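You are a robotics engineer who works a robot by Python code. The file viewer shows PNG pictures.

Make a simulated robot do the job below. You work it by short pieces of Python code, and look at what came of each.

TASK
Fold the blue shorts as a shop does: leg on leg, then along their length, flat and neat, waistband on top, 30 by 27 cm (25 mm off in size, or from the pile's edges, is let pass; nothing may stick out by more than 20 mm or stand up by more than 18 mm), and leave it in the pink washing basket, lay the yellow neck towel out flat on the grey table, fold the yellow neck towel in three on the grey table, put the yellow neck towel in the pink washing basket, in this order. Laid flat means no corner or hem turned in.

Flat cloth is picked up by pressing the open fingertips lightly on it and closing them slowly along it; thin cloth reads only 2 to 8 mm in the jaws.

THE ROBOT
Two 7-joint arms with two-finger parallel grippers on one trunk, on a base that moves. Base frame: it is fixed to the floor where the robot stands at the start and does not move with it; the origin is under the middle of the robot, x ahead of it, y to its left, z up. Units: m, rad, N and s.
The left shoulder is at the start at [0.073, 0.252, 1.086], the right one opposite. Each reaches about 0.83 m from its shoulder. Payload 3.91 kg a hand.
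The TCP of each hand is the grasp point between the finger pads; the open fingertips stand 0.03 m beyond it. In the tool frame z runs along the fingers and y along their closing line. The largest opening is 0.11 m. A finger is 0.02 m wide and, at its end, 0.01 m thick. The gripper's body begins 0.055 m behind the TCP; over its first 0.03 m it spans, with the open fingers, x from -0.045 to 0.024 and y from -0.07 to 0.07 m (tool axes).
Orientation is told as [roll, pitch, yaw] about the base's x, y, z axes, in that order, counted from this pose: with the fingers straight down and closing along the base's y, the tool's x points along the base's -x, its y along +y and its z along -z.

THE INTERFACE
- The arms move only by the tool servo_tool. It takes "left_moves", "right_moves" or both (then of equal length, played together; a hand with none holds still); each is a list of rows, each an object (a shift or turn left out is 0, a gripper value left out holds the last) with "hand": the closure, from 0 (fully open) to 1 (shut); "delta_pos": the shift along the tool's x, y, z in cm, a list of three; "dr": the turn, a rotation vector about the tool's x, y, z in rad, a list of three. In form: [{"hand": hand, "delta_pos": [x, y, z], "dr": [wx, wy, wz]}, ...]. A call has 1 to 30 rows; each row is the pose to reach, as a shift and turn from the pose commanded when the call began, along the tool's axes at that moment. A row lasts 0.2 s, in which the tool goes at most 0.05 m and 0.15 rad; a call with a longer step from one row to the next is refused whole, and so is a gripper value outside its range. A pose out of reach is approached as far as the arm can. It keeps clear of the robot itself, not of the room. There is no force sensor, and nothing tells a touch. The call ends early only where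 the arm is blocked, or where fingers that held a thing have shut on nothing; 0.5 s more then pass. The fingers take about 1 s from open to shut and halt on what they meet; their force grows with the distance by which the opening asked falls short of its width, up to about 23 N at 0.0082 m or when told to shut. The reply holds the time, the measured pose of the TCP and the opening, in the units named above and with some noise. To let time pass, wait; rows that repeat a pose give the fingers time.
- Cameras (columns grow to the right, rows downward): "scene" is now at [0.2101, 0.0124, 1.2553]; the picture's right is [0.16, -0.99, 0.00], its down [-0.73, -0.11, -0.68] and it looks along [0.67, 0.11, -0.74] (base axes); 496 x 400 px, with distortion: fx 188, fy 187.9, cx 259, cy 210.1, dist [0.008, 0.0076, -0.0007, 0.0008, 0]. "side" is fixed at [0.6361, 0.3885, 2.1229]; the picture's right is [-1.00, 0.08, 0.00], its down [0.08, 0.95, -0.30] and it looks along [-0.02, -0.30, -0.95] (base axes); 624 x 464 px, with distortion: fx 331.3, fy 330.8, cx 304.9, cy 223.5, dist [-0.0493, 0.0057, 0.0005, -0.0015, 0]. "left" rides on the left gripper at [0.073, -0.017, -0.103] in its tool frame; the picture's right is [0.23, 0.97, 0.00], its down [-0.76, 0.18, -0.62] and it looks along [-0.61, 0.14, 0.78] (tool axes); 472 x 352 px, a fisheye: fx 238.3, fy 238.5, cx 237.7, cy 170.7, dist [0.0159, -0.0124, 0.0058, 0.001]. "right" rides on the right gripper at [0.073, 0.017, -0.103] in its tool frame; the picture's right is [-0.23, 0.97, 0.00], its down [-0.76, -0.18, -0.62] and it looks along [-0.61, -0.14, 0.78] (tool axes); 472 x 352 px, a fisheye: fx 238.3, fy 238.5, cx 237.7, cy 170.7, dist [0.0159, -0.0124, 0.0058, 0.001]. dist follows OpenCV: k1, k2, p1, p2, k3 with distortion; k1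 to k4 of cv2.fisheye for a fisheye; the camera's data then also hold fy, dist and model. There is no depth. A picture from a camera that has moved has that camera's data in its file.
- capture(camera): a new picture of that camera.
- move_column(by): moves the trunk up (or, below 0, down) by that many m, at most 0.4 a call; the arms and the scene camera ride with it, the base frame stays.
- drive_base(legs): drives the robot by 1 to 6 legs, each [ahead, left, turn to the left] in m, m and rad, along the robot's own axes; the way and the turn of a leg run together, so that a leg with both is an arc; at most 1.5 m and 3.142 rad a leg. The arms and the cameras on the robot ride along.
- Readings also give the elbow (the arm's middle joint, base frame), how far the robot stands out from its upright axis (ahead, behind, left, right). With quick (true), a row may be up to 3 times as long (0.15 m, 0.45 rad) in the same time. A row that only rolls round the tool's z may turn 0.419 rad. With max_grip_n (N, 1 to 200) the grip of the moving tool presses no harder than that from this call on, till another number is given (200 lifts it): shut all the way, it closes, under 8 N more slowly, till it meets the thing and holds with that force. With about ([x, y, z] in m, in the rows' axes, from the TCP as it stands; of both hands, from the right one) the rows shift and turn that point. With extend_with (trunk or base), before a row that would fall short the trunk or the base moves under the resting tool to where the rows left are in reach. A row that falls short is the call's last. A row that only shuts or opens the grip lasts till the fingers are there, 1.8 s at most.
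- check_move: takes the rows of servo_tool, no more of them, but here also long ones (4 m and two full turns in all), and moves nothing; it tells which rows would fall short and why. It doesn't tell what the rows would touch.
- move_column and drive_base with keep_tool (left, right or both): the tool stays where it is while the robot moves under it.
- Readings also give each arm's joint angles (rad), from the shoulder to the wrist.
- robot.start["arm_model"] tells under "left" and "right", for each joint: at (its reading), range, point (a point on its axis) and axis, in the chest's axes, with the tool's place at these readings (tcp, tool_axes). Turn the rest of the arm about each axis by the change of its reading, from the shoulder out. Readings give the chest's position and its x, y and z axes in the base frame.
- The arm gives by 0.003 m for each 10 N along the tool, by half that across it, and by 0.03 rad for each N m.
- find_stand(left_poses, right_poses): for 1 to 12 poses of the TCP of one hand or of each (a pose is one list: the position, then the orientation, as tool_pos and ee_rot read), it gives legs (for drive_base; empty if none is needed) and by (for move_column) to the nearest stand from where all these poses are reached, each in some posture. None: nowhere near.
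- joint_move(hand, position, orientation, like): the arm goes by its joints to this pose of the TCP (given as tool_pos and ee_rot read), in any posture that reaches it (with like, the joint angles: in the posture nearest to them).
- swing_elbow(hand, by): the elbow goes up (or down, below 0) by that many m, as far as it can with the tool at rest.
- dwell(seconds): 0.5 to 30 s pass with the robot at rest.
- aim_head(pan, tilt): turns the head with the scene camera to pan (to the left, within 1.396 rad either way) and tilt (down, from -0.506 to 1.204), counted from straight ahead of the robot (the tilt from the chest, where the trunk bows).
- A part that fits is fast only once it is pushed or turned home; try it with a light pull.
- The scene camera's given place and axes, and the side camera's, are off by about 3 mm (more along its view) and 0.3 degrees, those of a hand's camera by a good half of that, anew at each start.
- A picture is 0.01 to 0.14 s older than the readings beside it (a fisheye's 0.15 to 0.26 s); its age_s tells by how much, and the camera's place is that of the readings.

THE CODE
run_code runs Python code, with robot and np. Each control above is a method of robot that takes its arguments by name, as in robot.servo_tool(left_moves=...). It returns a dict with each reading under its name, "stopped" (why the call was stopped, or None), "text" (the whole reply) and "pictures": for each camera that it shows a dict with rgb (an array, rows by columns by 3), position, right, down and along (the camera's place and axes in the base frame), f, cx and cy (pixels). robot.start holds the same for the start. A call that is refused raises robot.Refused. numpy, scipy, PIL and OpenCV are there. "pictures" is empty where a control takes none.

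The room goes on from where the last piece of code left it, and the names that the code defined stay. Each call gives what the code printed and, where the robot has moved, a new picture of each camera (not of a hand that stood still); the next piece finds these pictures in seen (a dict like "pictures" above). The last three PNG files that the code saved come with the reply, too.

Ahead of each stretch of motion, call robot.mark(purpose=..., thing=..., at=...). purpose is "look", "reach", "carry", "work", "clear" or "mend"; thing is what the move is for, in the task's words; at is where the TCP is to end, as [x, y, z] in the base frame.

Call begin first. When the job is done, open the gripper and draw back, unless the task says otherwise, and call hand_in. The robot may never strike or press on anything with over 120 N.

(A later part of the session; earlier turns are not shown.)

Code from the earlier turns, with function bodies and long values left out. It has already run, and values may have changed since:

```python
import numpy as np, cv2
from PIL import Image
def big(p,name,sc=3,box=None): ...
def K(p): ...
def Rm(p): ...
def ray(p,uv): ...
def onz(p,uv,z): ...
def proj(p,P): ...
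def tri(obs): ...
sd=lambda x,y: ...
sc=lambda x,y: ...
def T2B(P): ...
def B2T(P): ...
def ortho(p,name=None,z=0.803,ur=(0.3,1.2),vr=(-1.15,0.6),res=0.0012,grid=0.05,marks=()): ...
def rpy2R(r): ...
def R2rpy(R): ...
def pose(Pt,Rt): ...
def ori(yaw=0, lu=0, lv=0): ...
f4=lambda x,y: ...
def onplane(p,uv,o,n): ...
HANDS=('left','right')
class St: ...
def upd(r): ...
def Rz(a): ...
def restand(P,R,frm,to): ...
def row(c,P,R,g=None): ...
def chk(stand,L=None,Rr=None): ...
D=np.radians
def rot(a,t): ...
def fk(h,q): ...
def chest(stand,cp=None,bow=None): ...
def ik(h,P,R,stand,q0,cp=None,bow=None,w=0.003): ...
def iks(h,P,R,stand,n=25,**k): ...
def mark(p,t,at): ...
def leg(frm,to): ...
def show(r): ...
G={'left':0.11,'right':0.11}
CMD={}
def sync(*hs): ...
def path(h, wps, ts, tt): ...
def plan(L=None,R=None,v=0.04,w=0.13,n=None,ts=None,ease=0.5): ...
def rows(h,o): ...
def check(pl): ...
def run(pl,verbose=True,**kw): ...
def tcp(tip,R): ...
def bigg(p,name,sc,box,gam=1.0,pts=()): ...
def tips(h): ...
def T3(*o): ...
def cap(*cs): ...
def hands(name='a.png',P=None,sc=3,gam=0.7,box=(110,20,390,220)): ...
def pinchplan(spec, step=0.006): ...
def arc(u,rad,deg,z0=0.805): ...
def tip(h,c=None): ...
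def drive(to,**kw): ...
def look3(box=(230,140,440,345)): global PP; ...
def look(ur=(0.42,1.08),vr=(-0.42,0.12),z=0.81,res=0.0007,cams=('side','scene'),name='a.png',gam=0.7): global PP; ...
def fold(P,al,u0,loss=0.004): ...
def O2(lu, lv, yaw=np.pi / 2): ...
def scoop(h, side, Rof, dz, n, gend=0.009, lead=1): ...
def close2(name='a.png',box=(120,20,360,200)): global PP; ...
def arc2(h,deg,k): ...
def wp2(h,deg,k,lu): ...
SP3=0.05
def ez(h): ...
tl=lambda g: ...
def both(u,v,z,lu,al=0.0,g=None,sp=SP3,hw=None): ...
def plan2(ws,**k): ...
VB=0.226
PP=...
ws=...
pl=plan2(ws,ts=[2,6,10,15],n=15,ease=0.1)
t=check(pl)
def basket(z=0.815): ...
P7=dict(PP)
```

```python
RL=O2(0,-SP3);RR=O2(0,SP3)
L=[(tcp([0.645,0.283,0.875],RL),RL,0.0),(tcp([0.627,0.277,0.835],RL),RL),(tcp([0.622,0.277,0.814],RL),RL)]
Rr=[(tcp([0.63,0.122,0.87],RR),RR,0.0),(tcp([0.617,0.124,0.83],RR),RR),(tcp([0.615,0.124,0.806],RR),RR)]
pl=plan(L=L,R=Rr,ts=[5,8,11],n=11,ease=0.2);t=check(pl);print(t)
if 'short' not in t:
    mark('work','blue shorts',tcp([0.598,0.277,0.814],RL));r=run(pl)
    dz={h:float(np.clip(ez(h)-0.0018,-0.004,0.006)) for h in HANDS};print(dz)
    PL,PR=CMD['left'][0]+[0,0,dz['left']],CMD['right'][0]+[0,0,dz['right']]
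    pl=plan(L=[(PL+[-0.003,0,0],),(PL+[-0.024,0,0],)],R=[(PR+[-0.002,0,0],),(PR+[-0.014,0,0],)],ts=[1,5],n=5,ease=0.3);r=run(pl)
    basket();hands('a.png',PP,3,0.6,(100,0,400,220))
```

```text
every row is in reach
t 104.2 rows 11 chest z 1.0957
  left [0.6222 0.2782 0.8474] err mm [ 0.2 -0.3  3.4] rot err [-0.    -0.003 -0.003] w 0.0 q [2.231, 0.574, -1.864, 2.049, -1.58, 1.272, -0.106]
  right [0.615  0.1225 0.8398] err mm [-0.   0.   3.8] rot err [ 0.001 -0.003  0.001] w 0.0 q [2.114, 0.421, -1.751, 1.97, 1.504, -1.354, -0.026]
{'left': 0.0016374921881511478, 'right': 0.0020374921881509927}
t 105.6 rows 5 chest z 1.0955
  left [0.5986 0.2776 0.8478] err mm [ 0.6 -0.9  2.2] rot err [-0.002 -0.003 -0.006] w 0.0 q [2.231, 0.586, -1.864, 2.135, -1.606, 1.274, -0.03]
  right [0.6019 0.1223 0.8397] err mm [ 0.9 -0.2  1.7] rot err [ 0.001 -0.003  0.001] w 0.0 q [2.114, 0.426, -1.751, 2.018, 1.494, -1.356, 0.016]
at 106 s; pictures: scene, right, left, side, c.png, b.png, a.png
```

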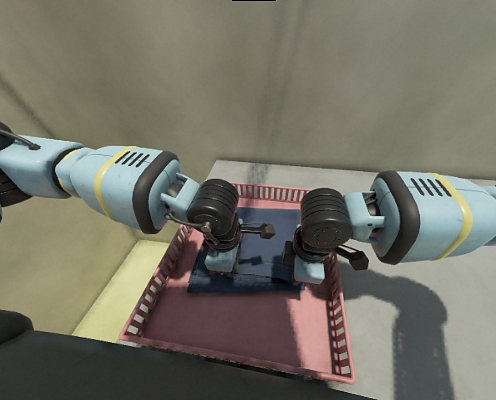

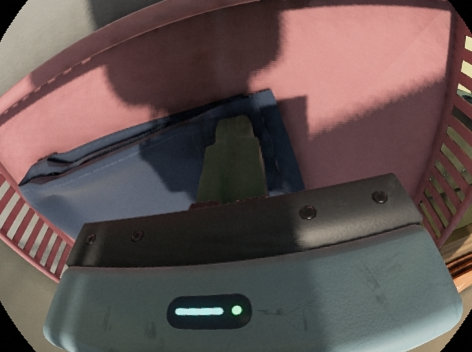

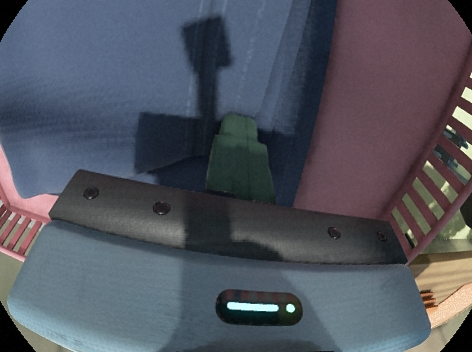

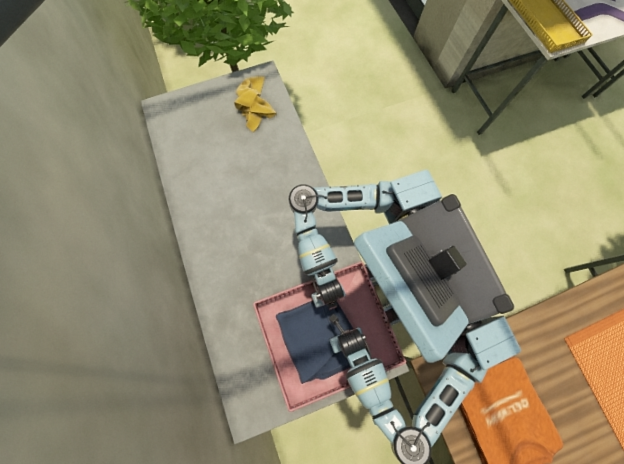

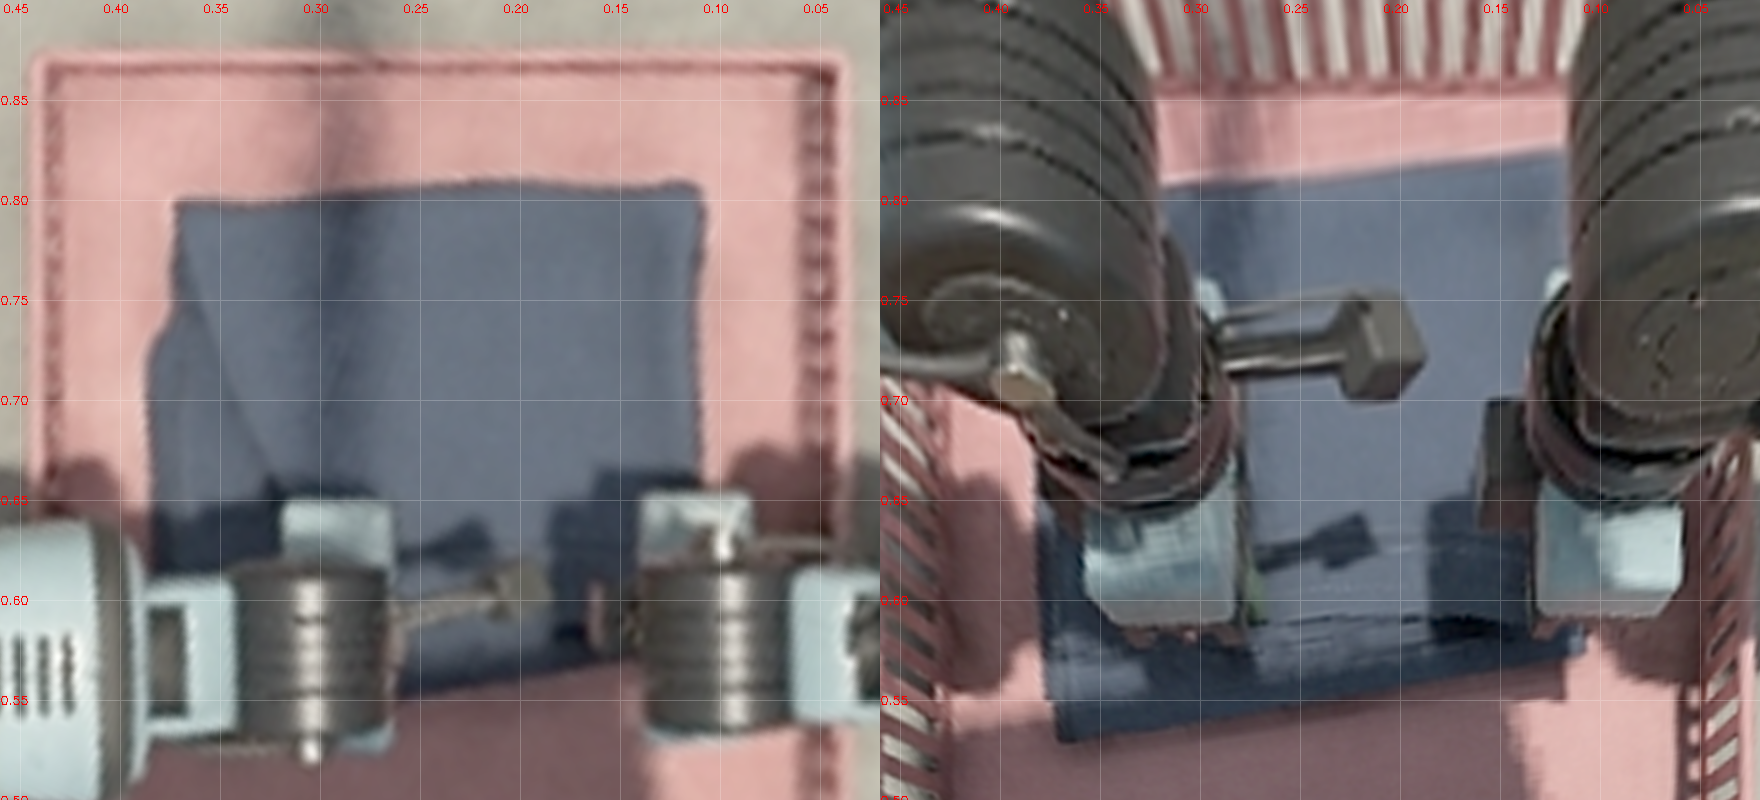

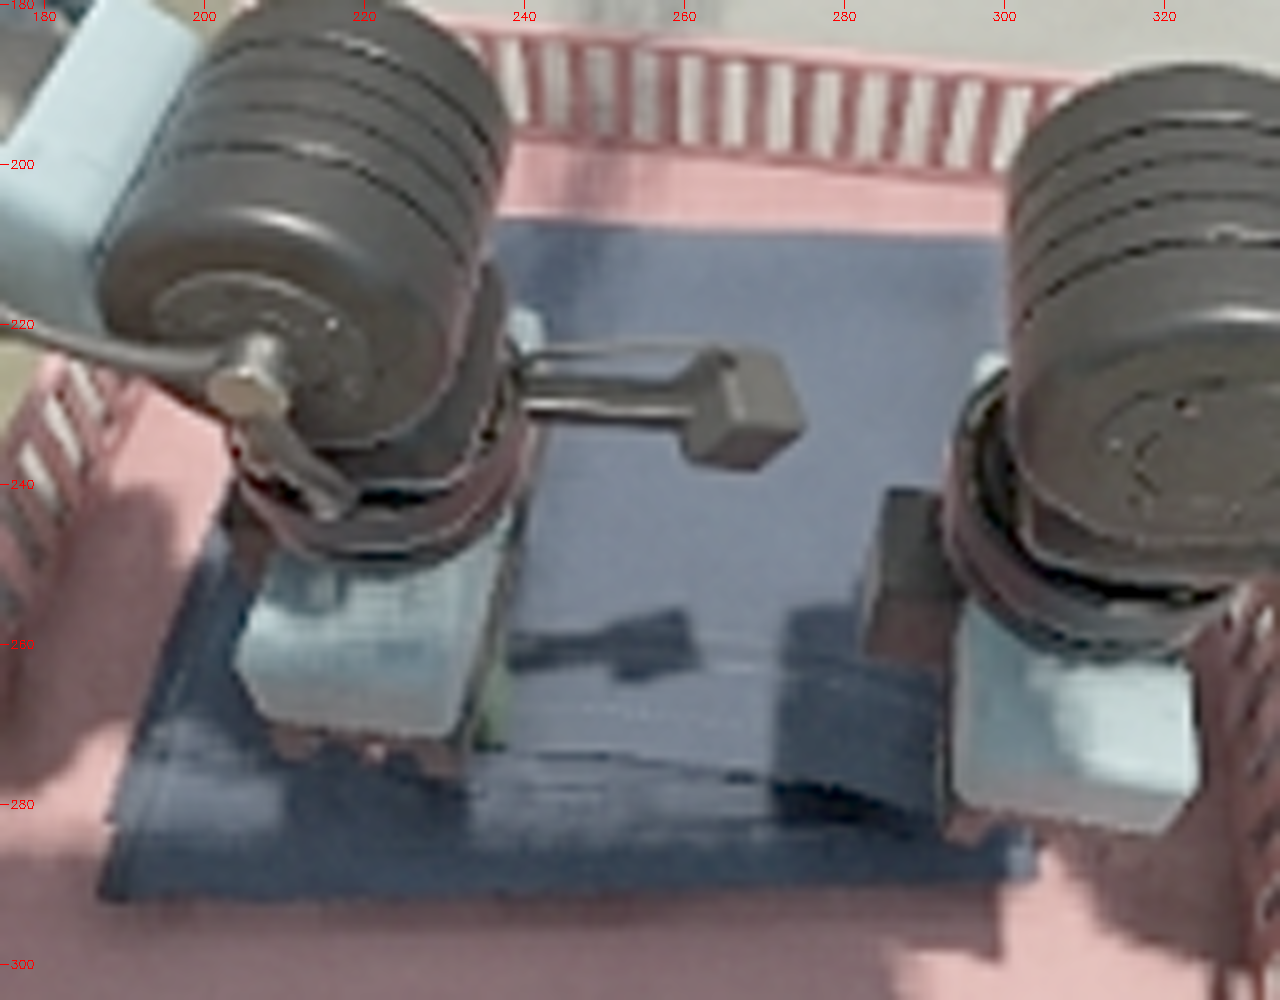

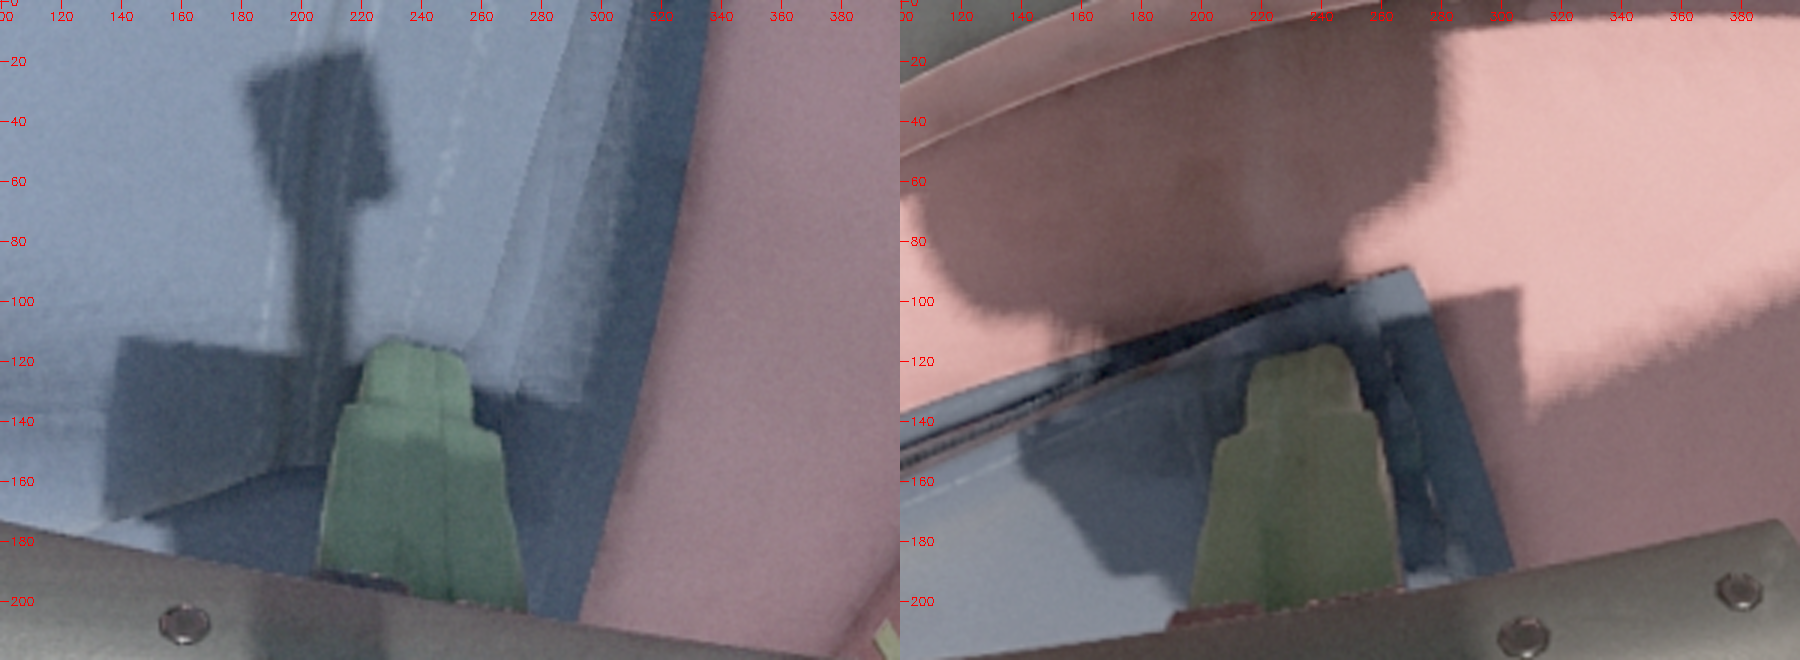

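```python
PL,PR=CMD['left'][0].copy(),CMD['right'][0].copy()
RLs=O2(0,-SP3,np.pi/2-D(7));RRs=O2(0,SP3,np.pi/2-D(7))
a=PL+[0.033,0.006,0];b=PR+[0.013,0.0075,0]
pl=plan(L=[(a,RLs),(a+[-0.004,0,0.02],RLs,0),(a+[-0.015,0,0.055],RLs,0.044)],R=[(b,RRs),(b+[-0.004,0,0.02],RRs,0),(b+[-0.015,0,0.055],RRs,0.044)],ts=[6,8,12],n=12,ease=0.1);t=check(pl);print(t)
if 'short' not in t:
    mark('mend','blue shorts',a);r=run(pl);basket();hands('a.png',PP,3,0.6,(100,0,400,220))
```

```text
every row is in reach
t 108.5 rows 12 chest z 1.095
  left [0.6155 0.2843 0.9008] err mm [-0.5 -0.2  0.2] rot err [-0.003  0.002 -0.002] w 0.0435 q [2.323, 0.613, -1.794, 2.089, -1.452, 1.349, -0.243]
  right [0.599  0.1297 0.8933] err mm [ 0.  -0.3  0.3] rot err [0.004 0.001 0.001] w 0.0441 q [2.199, 0.417, -1.672, 2.033, 1.611, -1.422, 0.15]
at 108 s; pictures: scene, right, left, side, c.png, b.png, a.png
```

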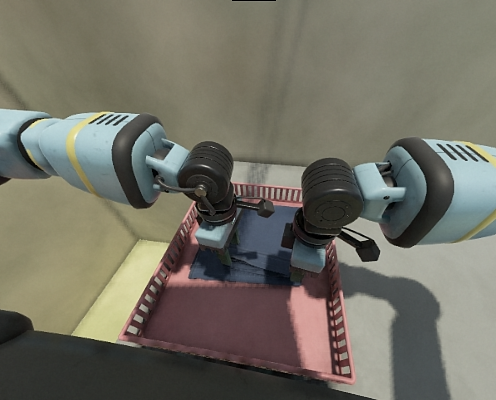

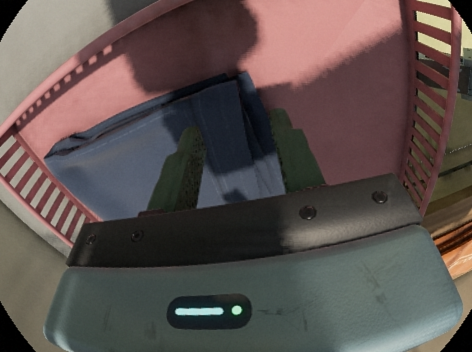

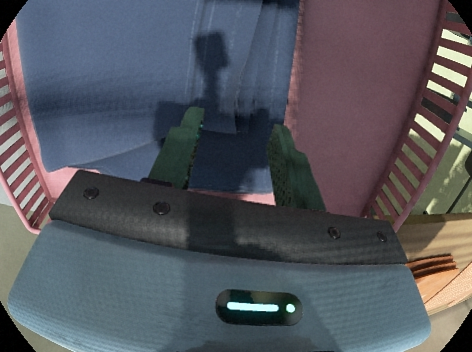

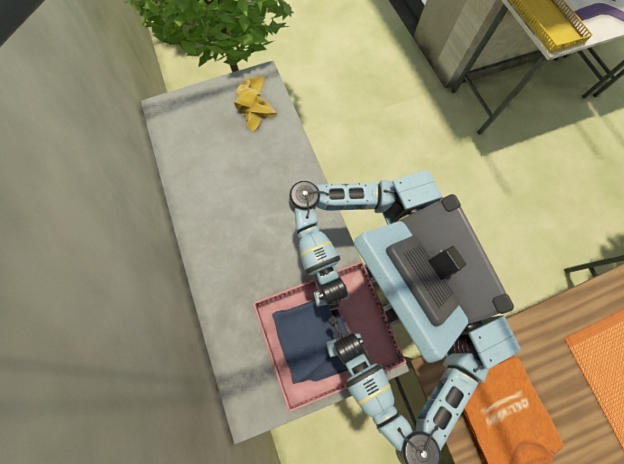

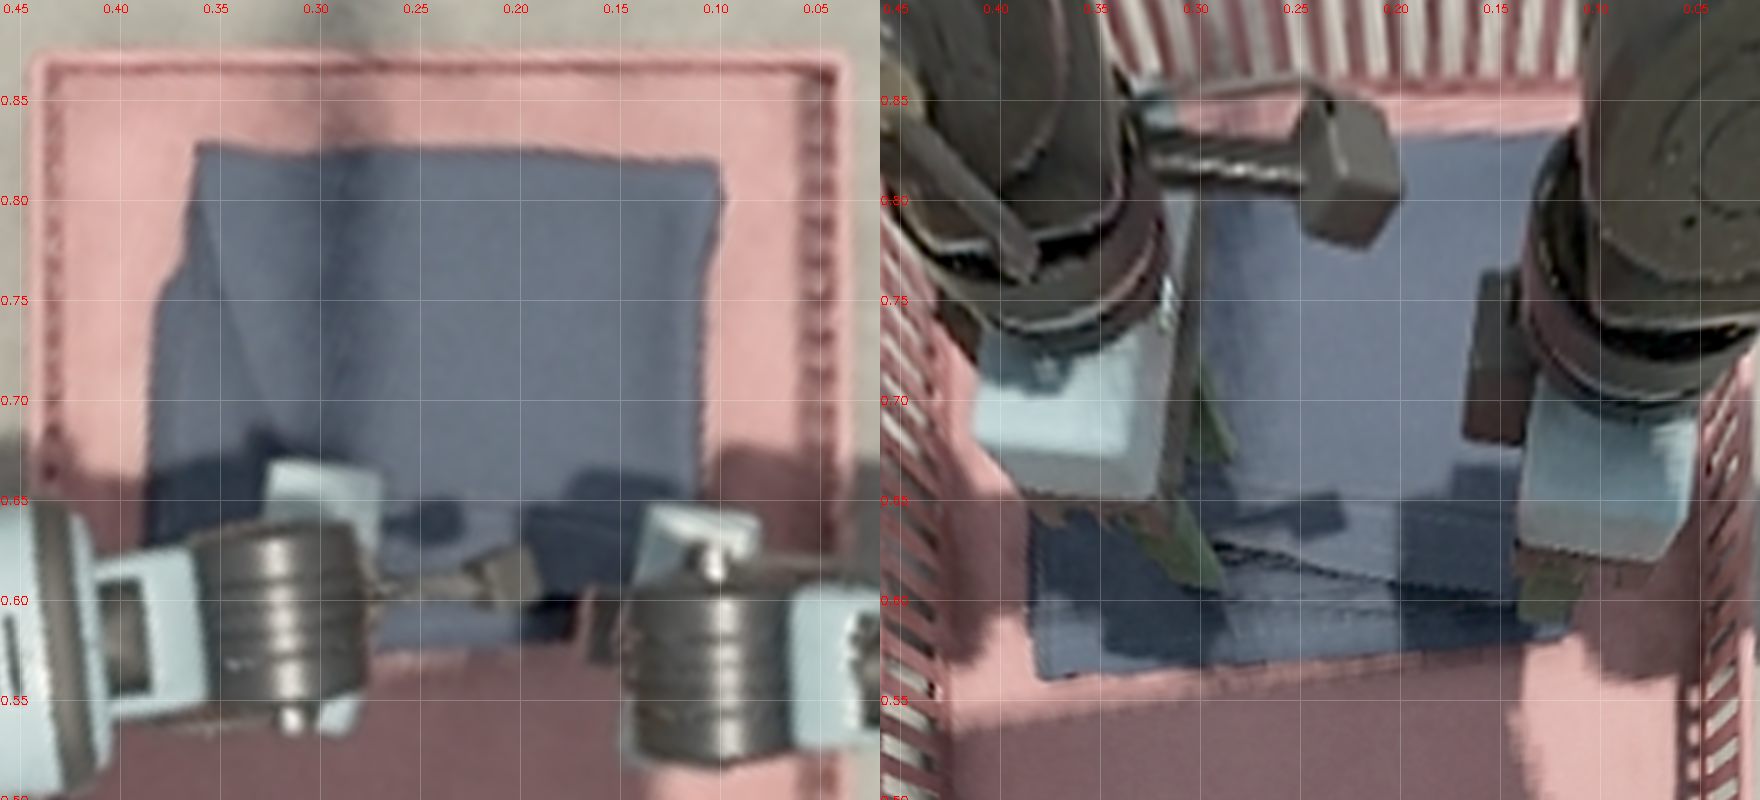

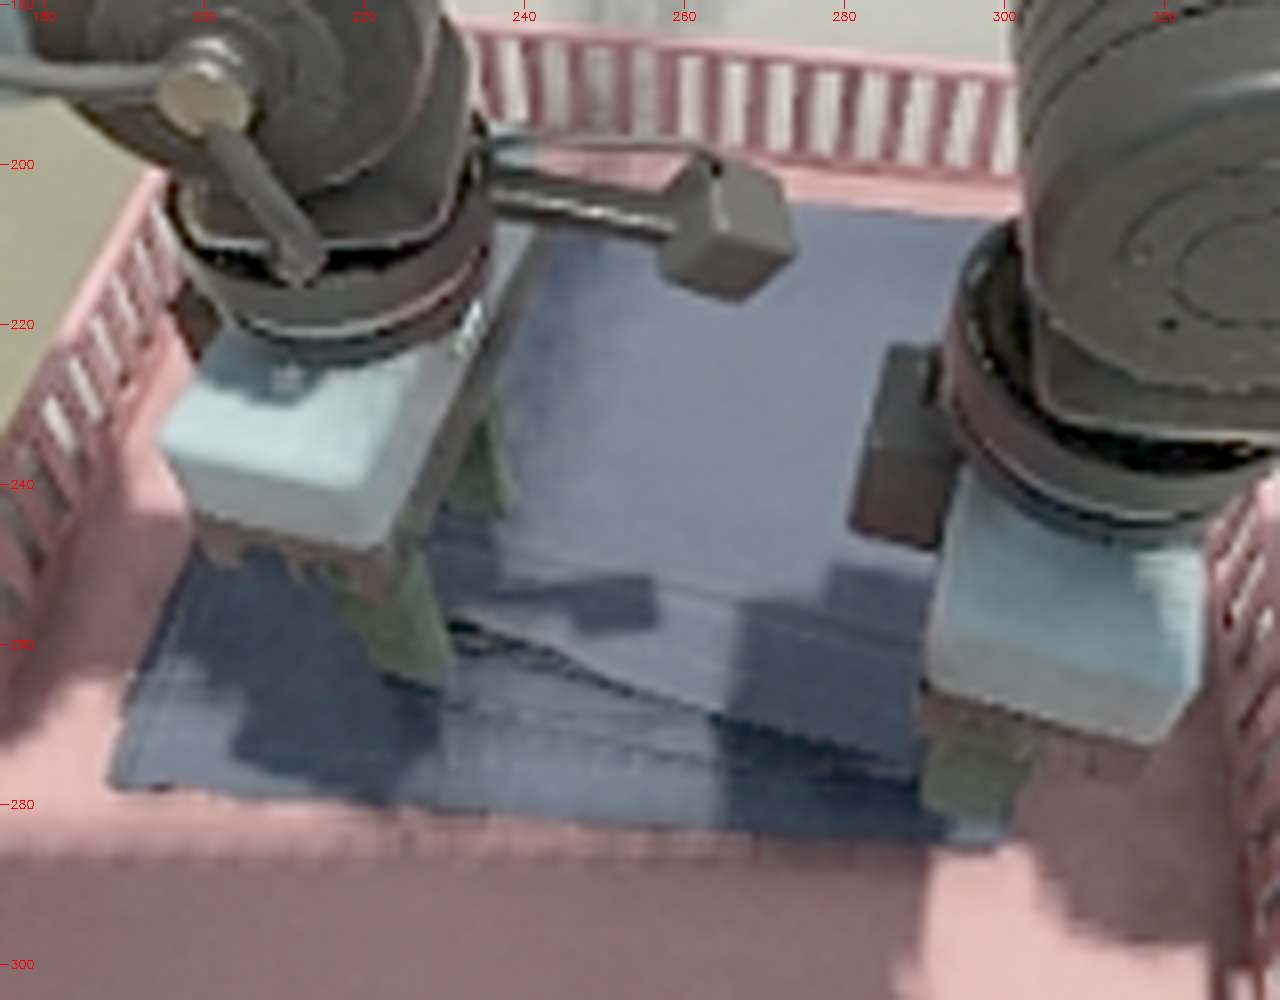

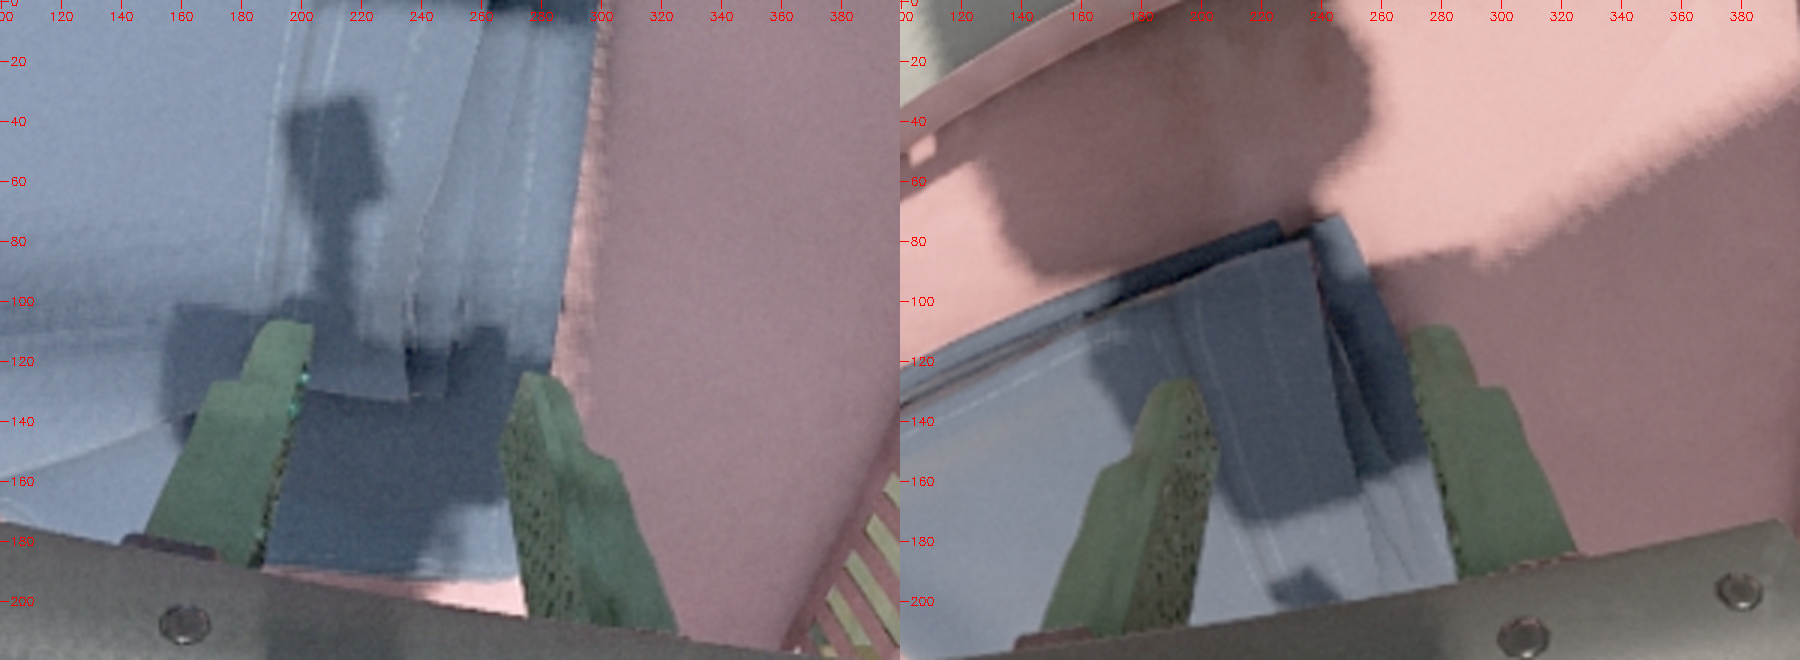

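```python
P8=dict(PP)
def orth(p,z,ur,vr,res,gam=0.5,grid=0.01,lab=0.02):
    q=dict(p);im=q['rgb'].astype(float);q['rgb']=(255*(im/255)**gam).astype(np.uint8)
    raw=ortho(q,None,z=z,ur=ur,vr=vr,res=res,grid=0).astype(float)
    lo,hi=np.percentile(raw,[1,90]);raw=np.clip((raw-lo)/(hi-lo)*230,0,255).astype(np.uint8).copy()
    for u in np.arange(np.ceil(ur[0]/lab)*lab,ur[1],lab):
        y=int(round((ur[1]-u)/res));cv2.line(raw,(0,y),(12,y),(255,0,0),1);cv2.putText(raw,'%.2f'%u,(14,y+4),0,0.4,(255,0,0),1)
        for v in np.arange(np.ceil(vr[0]/lab)*lab,vr[1],lab): cv2.circle(raw,(int(round((vr[1]-v)/res)),y),1,(255,255,0),-1)
    for v in np.arange(np.ceil(vr[0]/lab)*lab,vr[1],lab):
        x=int(round((vr[1]-v)/res));cv2.putText(raw,'%.2f'%v,(x-15,12),0,0.4,(255,0,0),1)
    return raw
Image.fromarray(np.hstack([orth(P8['left'],0.82,(0.55,0.69),(0.2,0.39),0.00022),orth(P8['right'],0.812,(0.55,0.69),(0.08,0.24),0.00022)])).save('a.png')
```

```text
at 108 s; pictures: a.png
```

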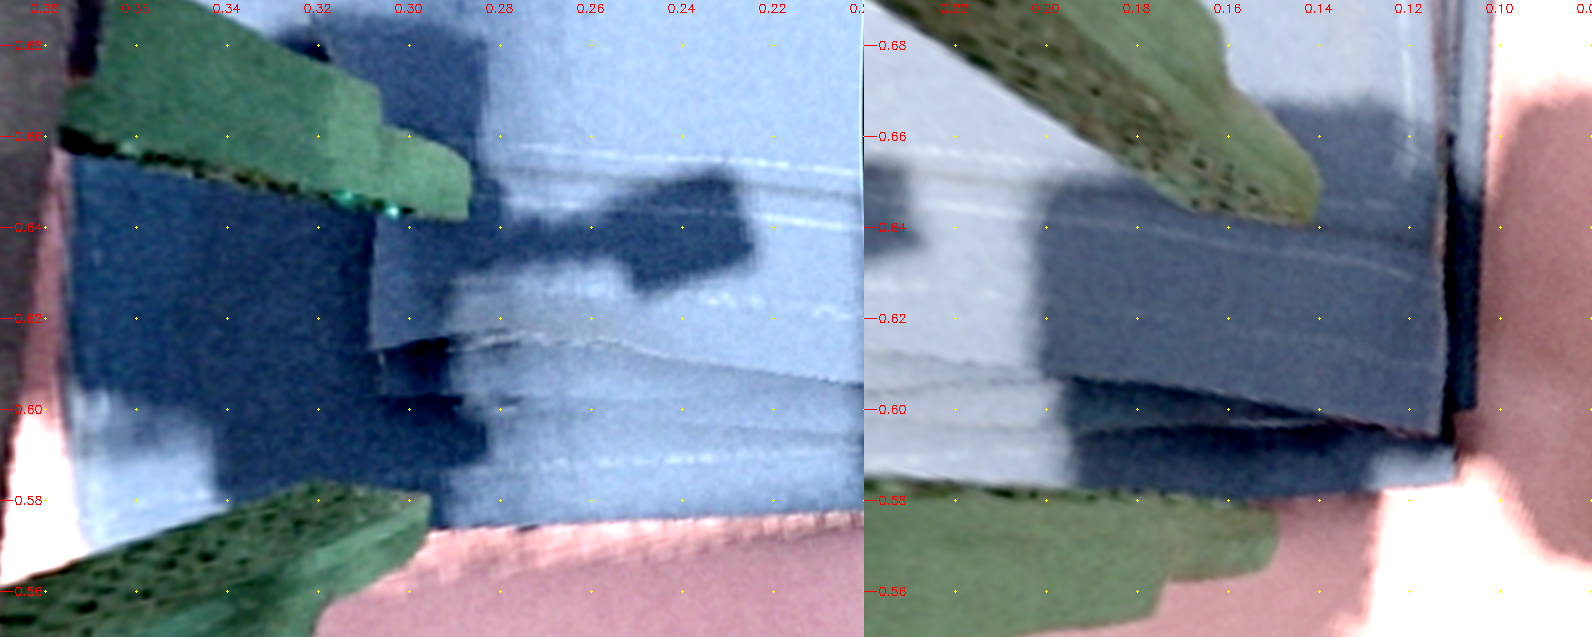

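```python
YL=np.pi/2;YR=np.pi/2-D(4)
RL=O2(0.035,-0.03,YL);RR=O2(0.035,0.03,YR)
pl=plan(L=[(tcp([0.618,0.287,0.8145],RL),RL,0.048)],R=[(tcp([0.611,0.147,0.8068],RR),RR,0.043)],n=5,ease=1);t=check(pl);print(t)
if 'short' not in t:
    r=run(pl);close2(box=(120,40,360,200))
```

```text
every row is in reach
t 110.3 rows 5 chest z 1.096
  left [0.6161 0.2868 0.8463] err mm [-0.9 -1.1  1.8] rot err [ 0.    -0.005  0.   ] w 0.0465 q [2.251, 0.59, -1.895, 2.101, -1.628, 1.267, -0.056]
  right [0.6096 0.1461 0.8391] err mm [-0.2 -0.1  2.3] rot err [-0.004 -0.005  0.006] w 0.0409 q [2.126, 0.335, -1.766, 1.955, 1.473, -1.367, 0.119]
at 112 s; pictures: scene, right, left, side, a.png
```

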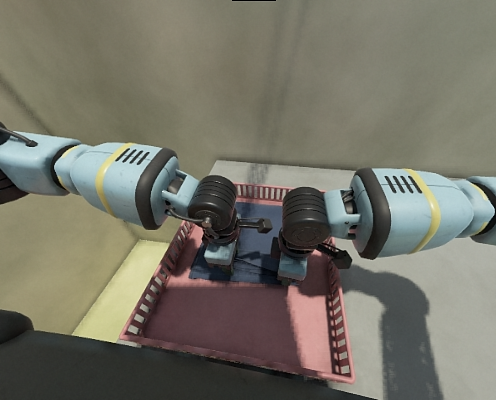

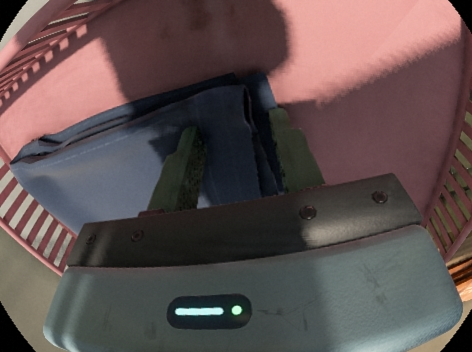

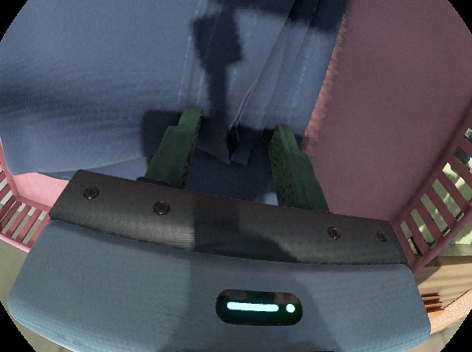

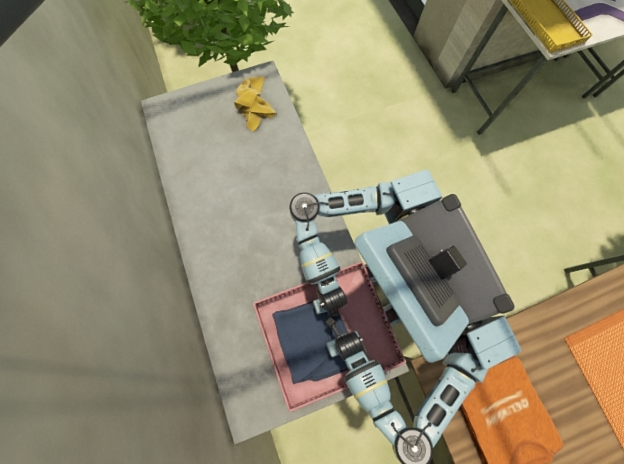

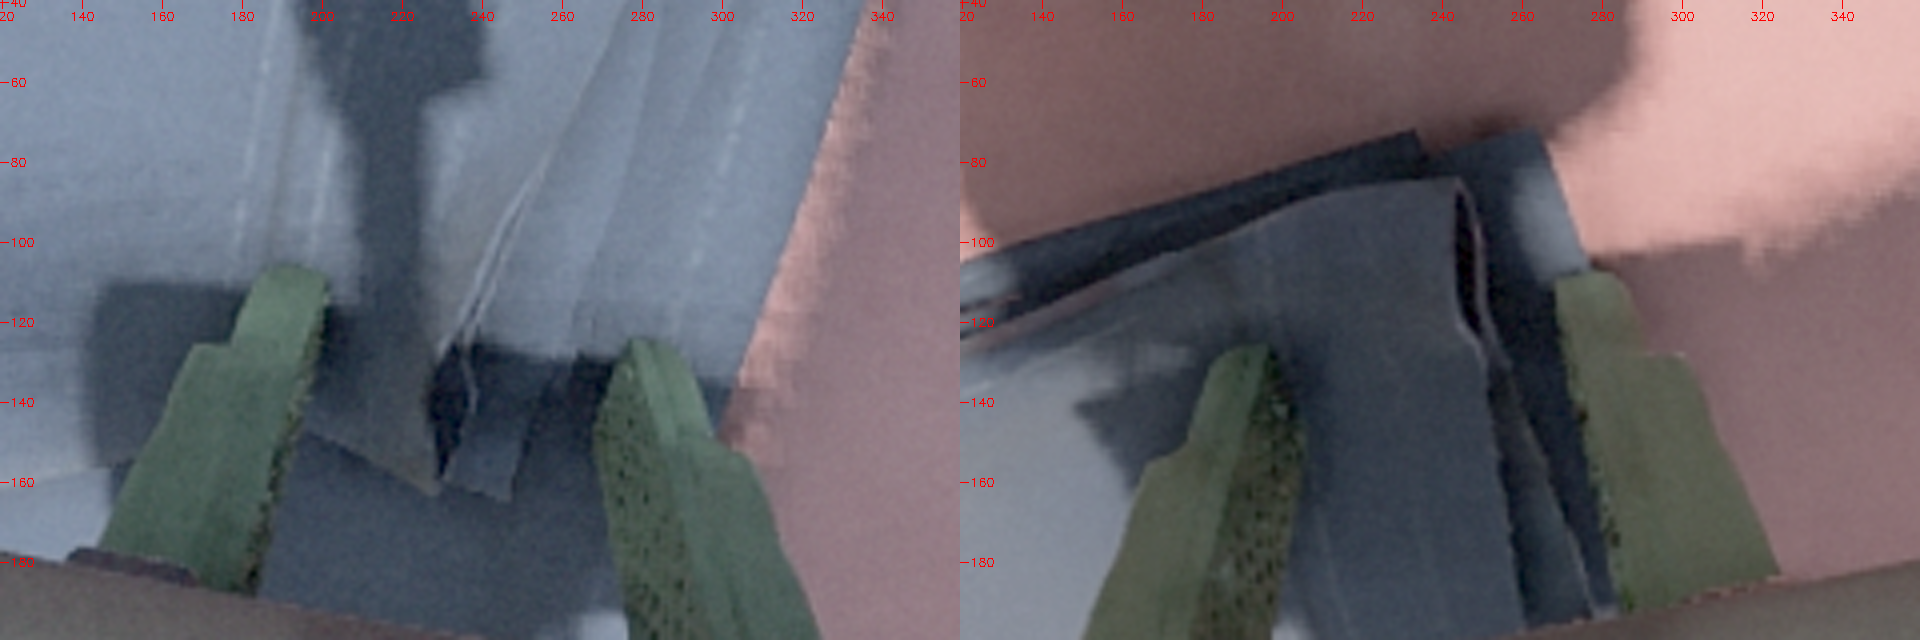

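```python
def scoop2(h,side,seq):
    # seq: list of (opening, effective opening, R); the finger at tool side*y stays put
    P,R=CMD[h];piv=P+R@np.array([0,side*G[h]/2,0.03])
    return [(piv-Rg@np.array([0,side*ge/2,0.03]),Rg,g) for g,ge,Rg in seq]
pl={'left':scoop2('left',-1,[(g,g,O2(l,-0.03,YL)) for g,l in((0.043,0.04),(0.038,0.04),(0.033,0.035),(0.029,0.02))]),
    'right':scoop2('right',-1,[(g,g,O2(l,0.03,YR)) for g,l in((0.038,0.035),(0.034,0.035),(0.030,0.025),(0.026,0.0))])}
r=run(pl);close2(box=(120,40,360,200))
```

```text
t 116.5 rows 4 chest z 1.096
  left [0.6258 0.2871 0.8471] err mm [-1.1 -0.8  2.1] rot err [ 0.002 -0.001  0.001] w 0.0286 q [2.246, 0.583, -1.887, 2.053, -1.595, 1.276, -0.101]
  right [0.6179 0.1454 0.8398] err mm [-1.5 -0.   2.3] rot err [ 0.005 -0.005  0.005] w 0.0253 q [2.117, 0.34, -1.752, 1.911, 1.511, -1.365, 0.059]
at 116 s; pictures: scene, right, left, side, a.png
```

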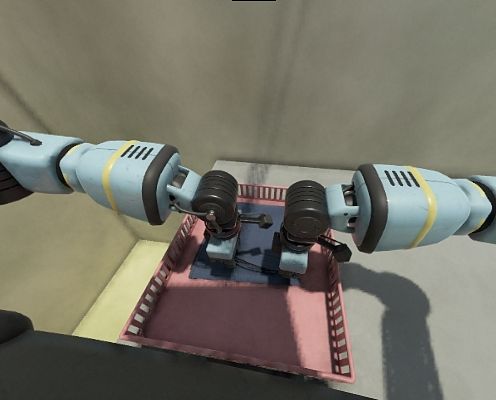

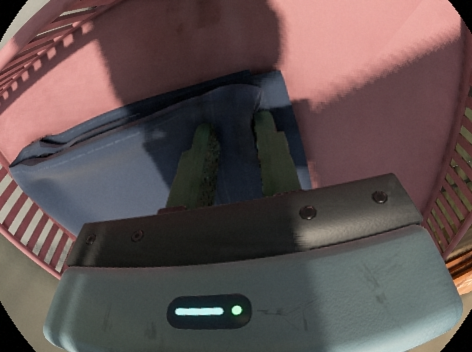

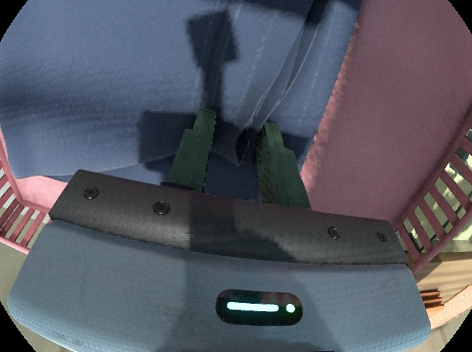

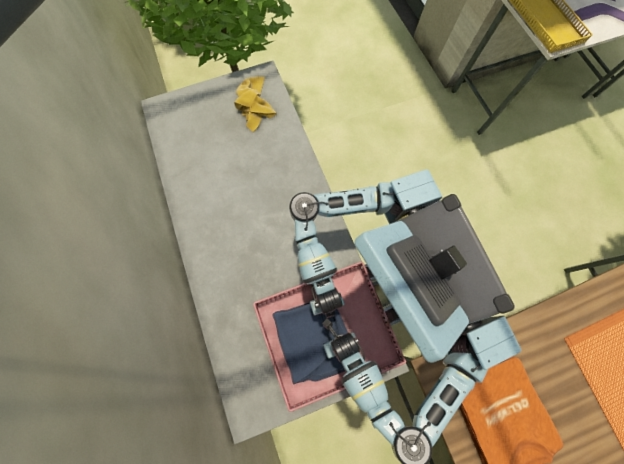

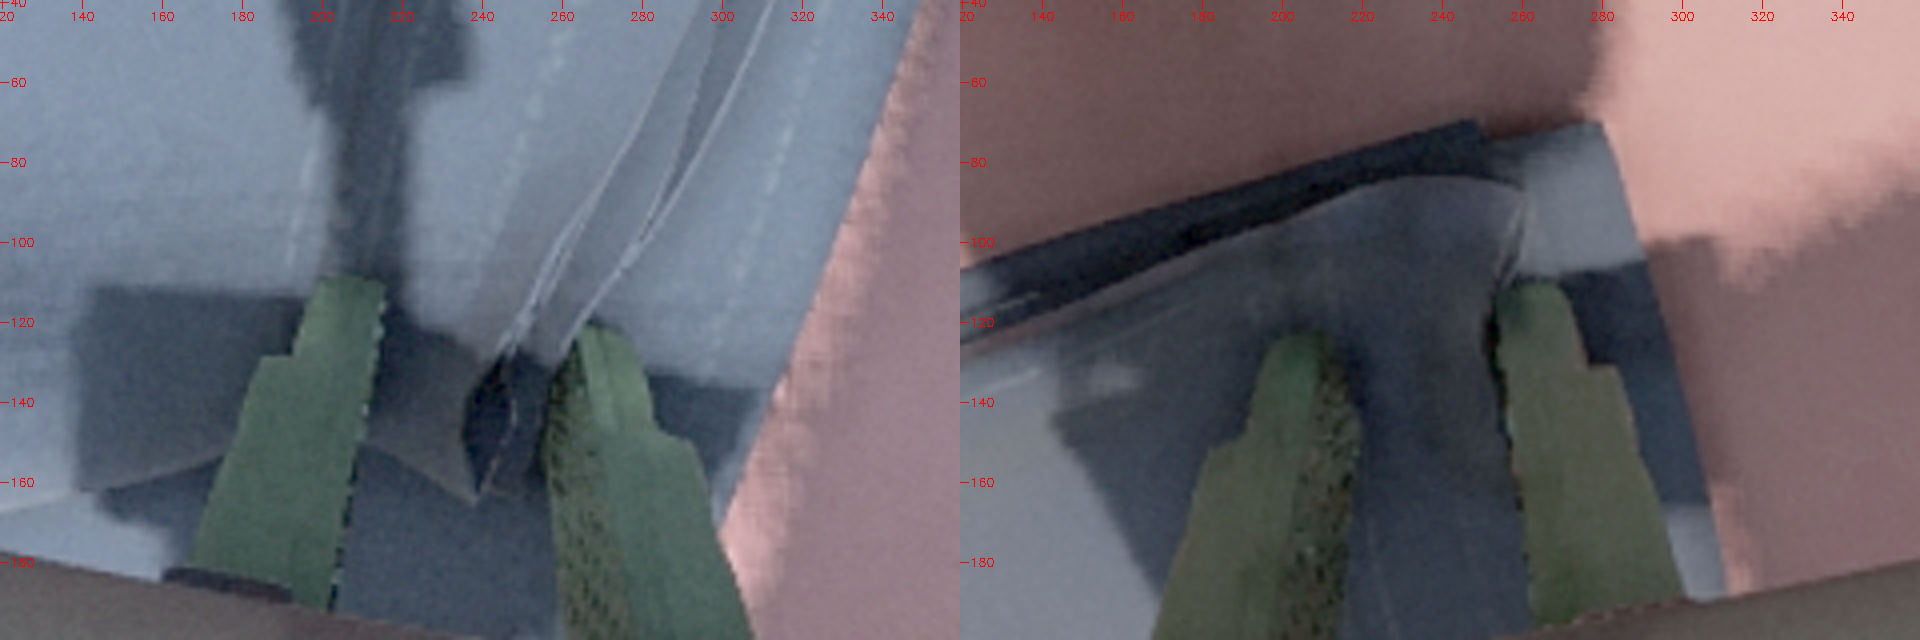

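```python
pl={'left':scoop2('left',-1,[(g,ge,O2(l,-0.03,YL)) for g,ge,l in((0.024,0.024,0.0),(0.018,0.018,-0.03),(0.0125,0.0125,-0.06),(0,0.007,-0.08),(0,0.007,-0.08),(0,0.007,-0.08))]),
    'right':scoop2('right',-1,[(g,ge,O2(l,0.03,YR)) for g,ge,l in((0.0215,0.0215,-0.02),(0.017,0.017,-0.04),(0.0125,0.0125,-0.06),(0,0.007,-0.08),(0,0.007,-0.08),(0,0.007,-0.08))])}
r=run(pl)
TL,TR=tip('left'),tip('right');print(TL,TR)
RL=O2(0.0,-0.03,YL);RR=O2(0.0,0.03,YR)
pl=plan(L=[(tcp(TL+[0.012,-0.002,0.06],RL),RL)],R=[(tcp(TR+[0.012,0.002,0.06],RR),RR)],n=5,ease=0.8);r=run(pl)
basket();hands('a.png',PP,3,0.6,(100,0,400,220))
```

```text
t 117.8 rows 6 chest z 1.096
  left [0.6389 0.2873 0.8479] err mm [-1.9 -0.6  2.4] rot err [-0.005 -0.001 -0.002] w 0.0074 q [2.224, 0.567, -1.861, 1.936, -1.471, 1.307, -0.236]
  right [0.6294 0.1454 0.8409] err mm [-1.8  0.8  3.2] rot err [0.001 0.002 0.001] w 0.0071 q [2.096, 0.332, -1.726, 1.81, 1.607, -1.391, -0.045]
[0.63657463 0.28626922 0.81801188] [0.62705699 0.14651334 0.81101517]
t 119.3 rows 5 chest z 1.095
  left [0.6481 0.2849 0.9085] err mm [-0.5 -0.3  0.5] rot err [-0.003  0.003 -0.004] w 0.007 q [2.344, 0.578, -1.806, 1.967, -1.417, 1.368, -0.213]
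  right [0.6385 0.1475 0.9015] err mm [-0.5 -0.1  0.5] rot err [-0.002  0.006  0.005] w 0.0048 q [2.22, 0.333, -1.674, 1.841, 1.66, -1.45, -0.017]
at 119 s; pictures: scene, right, left, side, c.png, b.png, a.png
```

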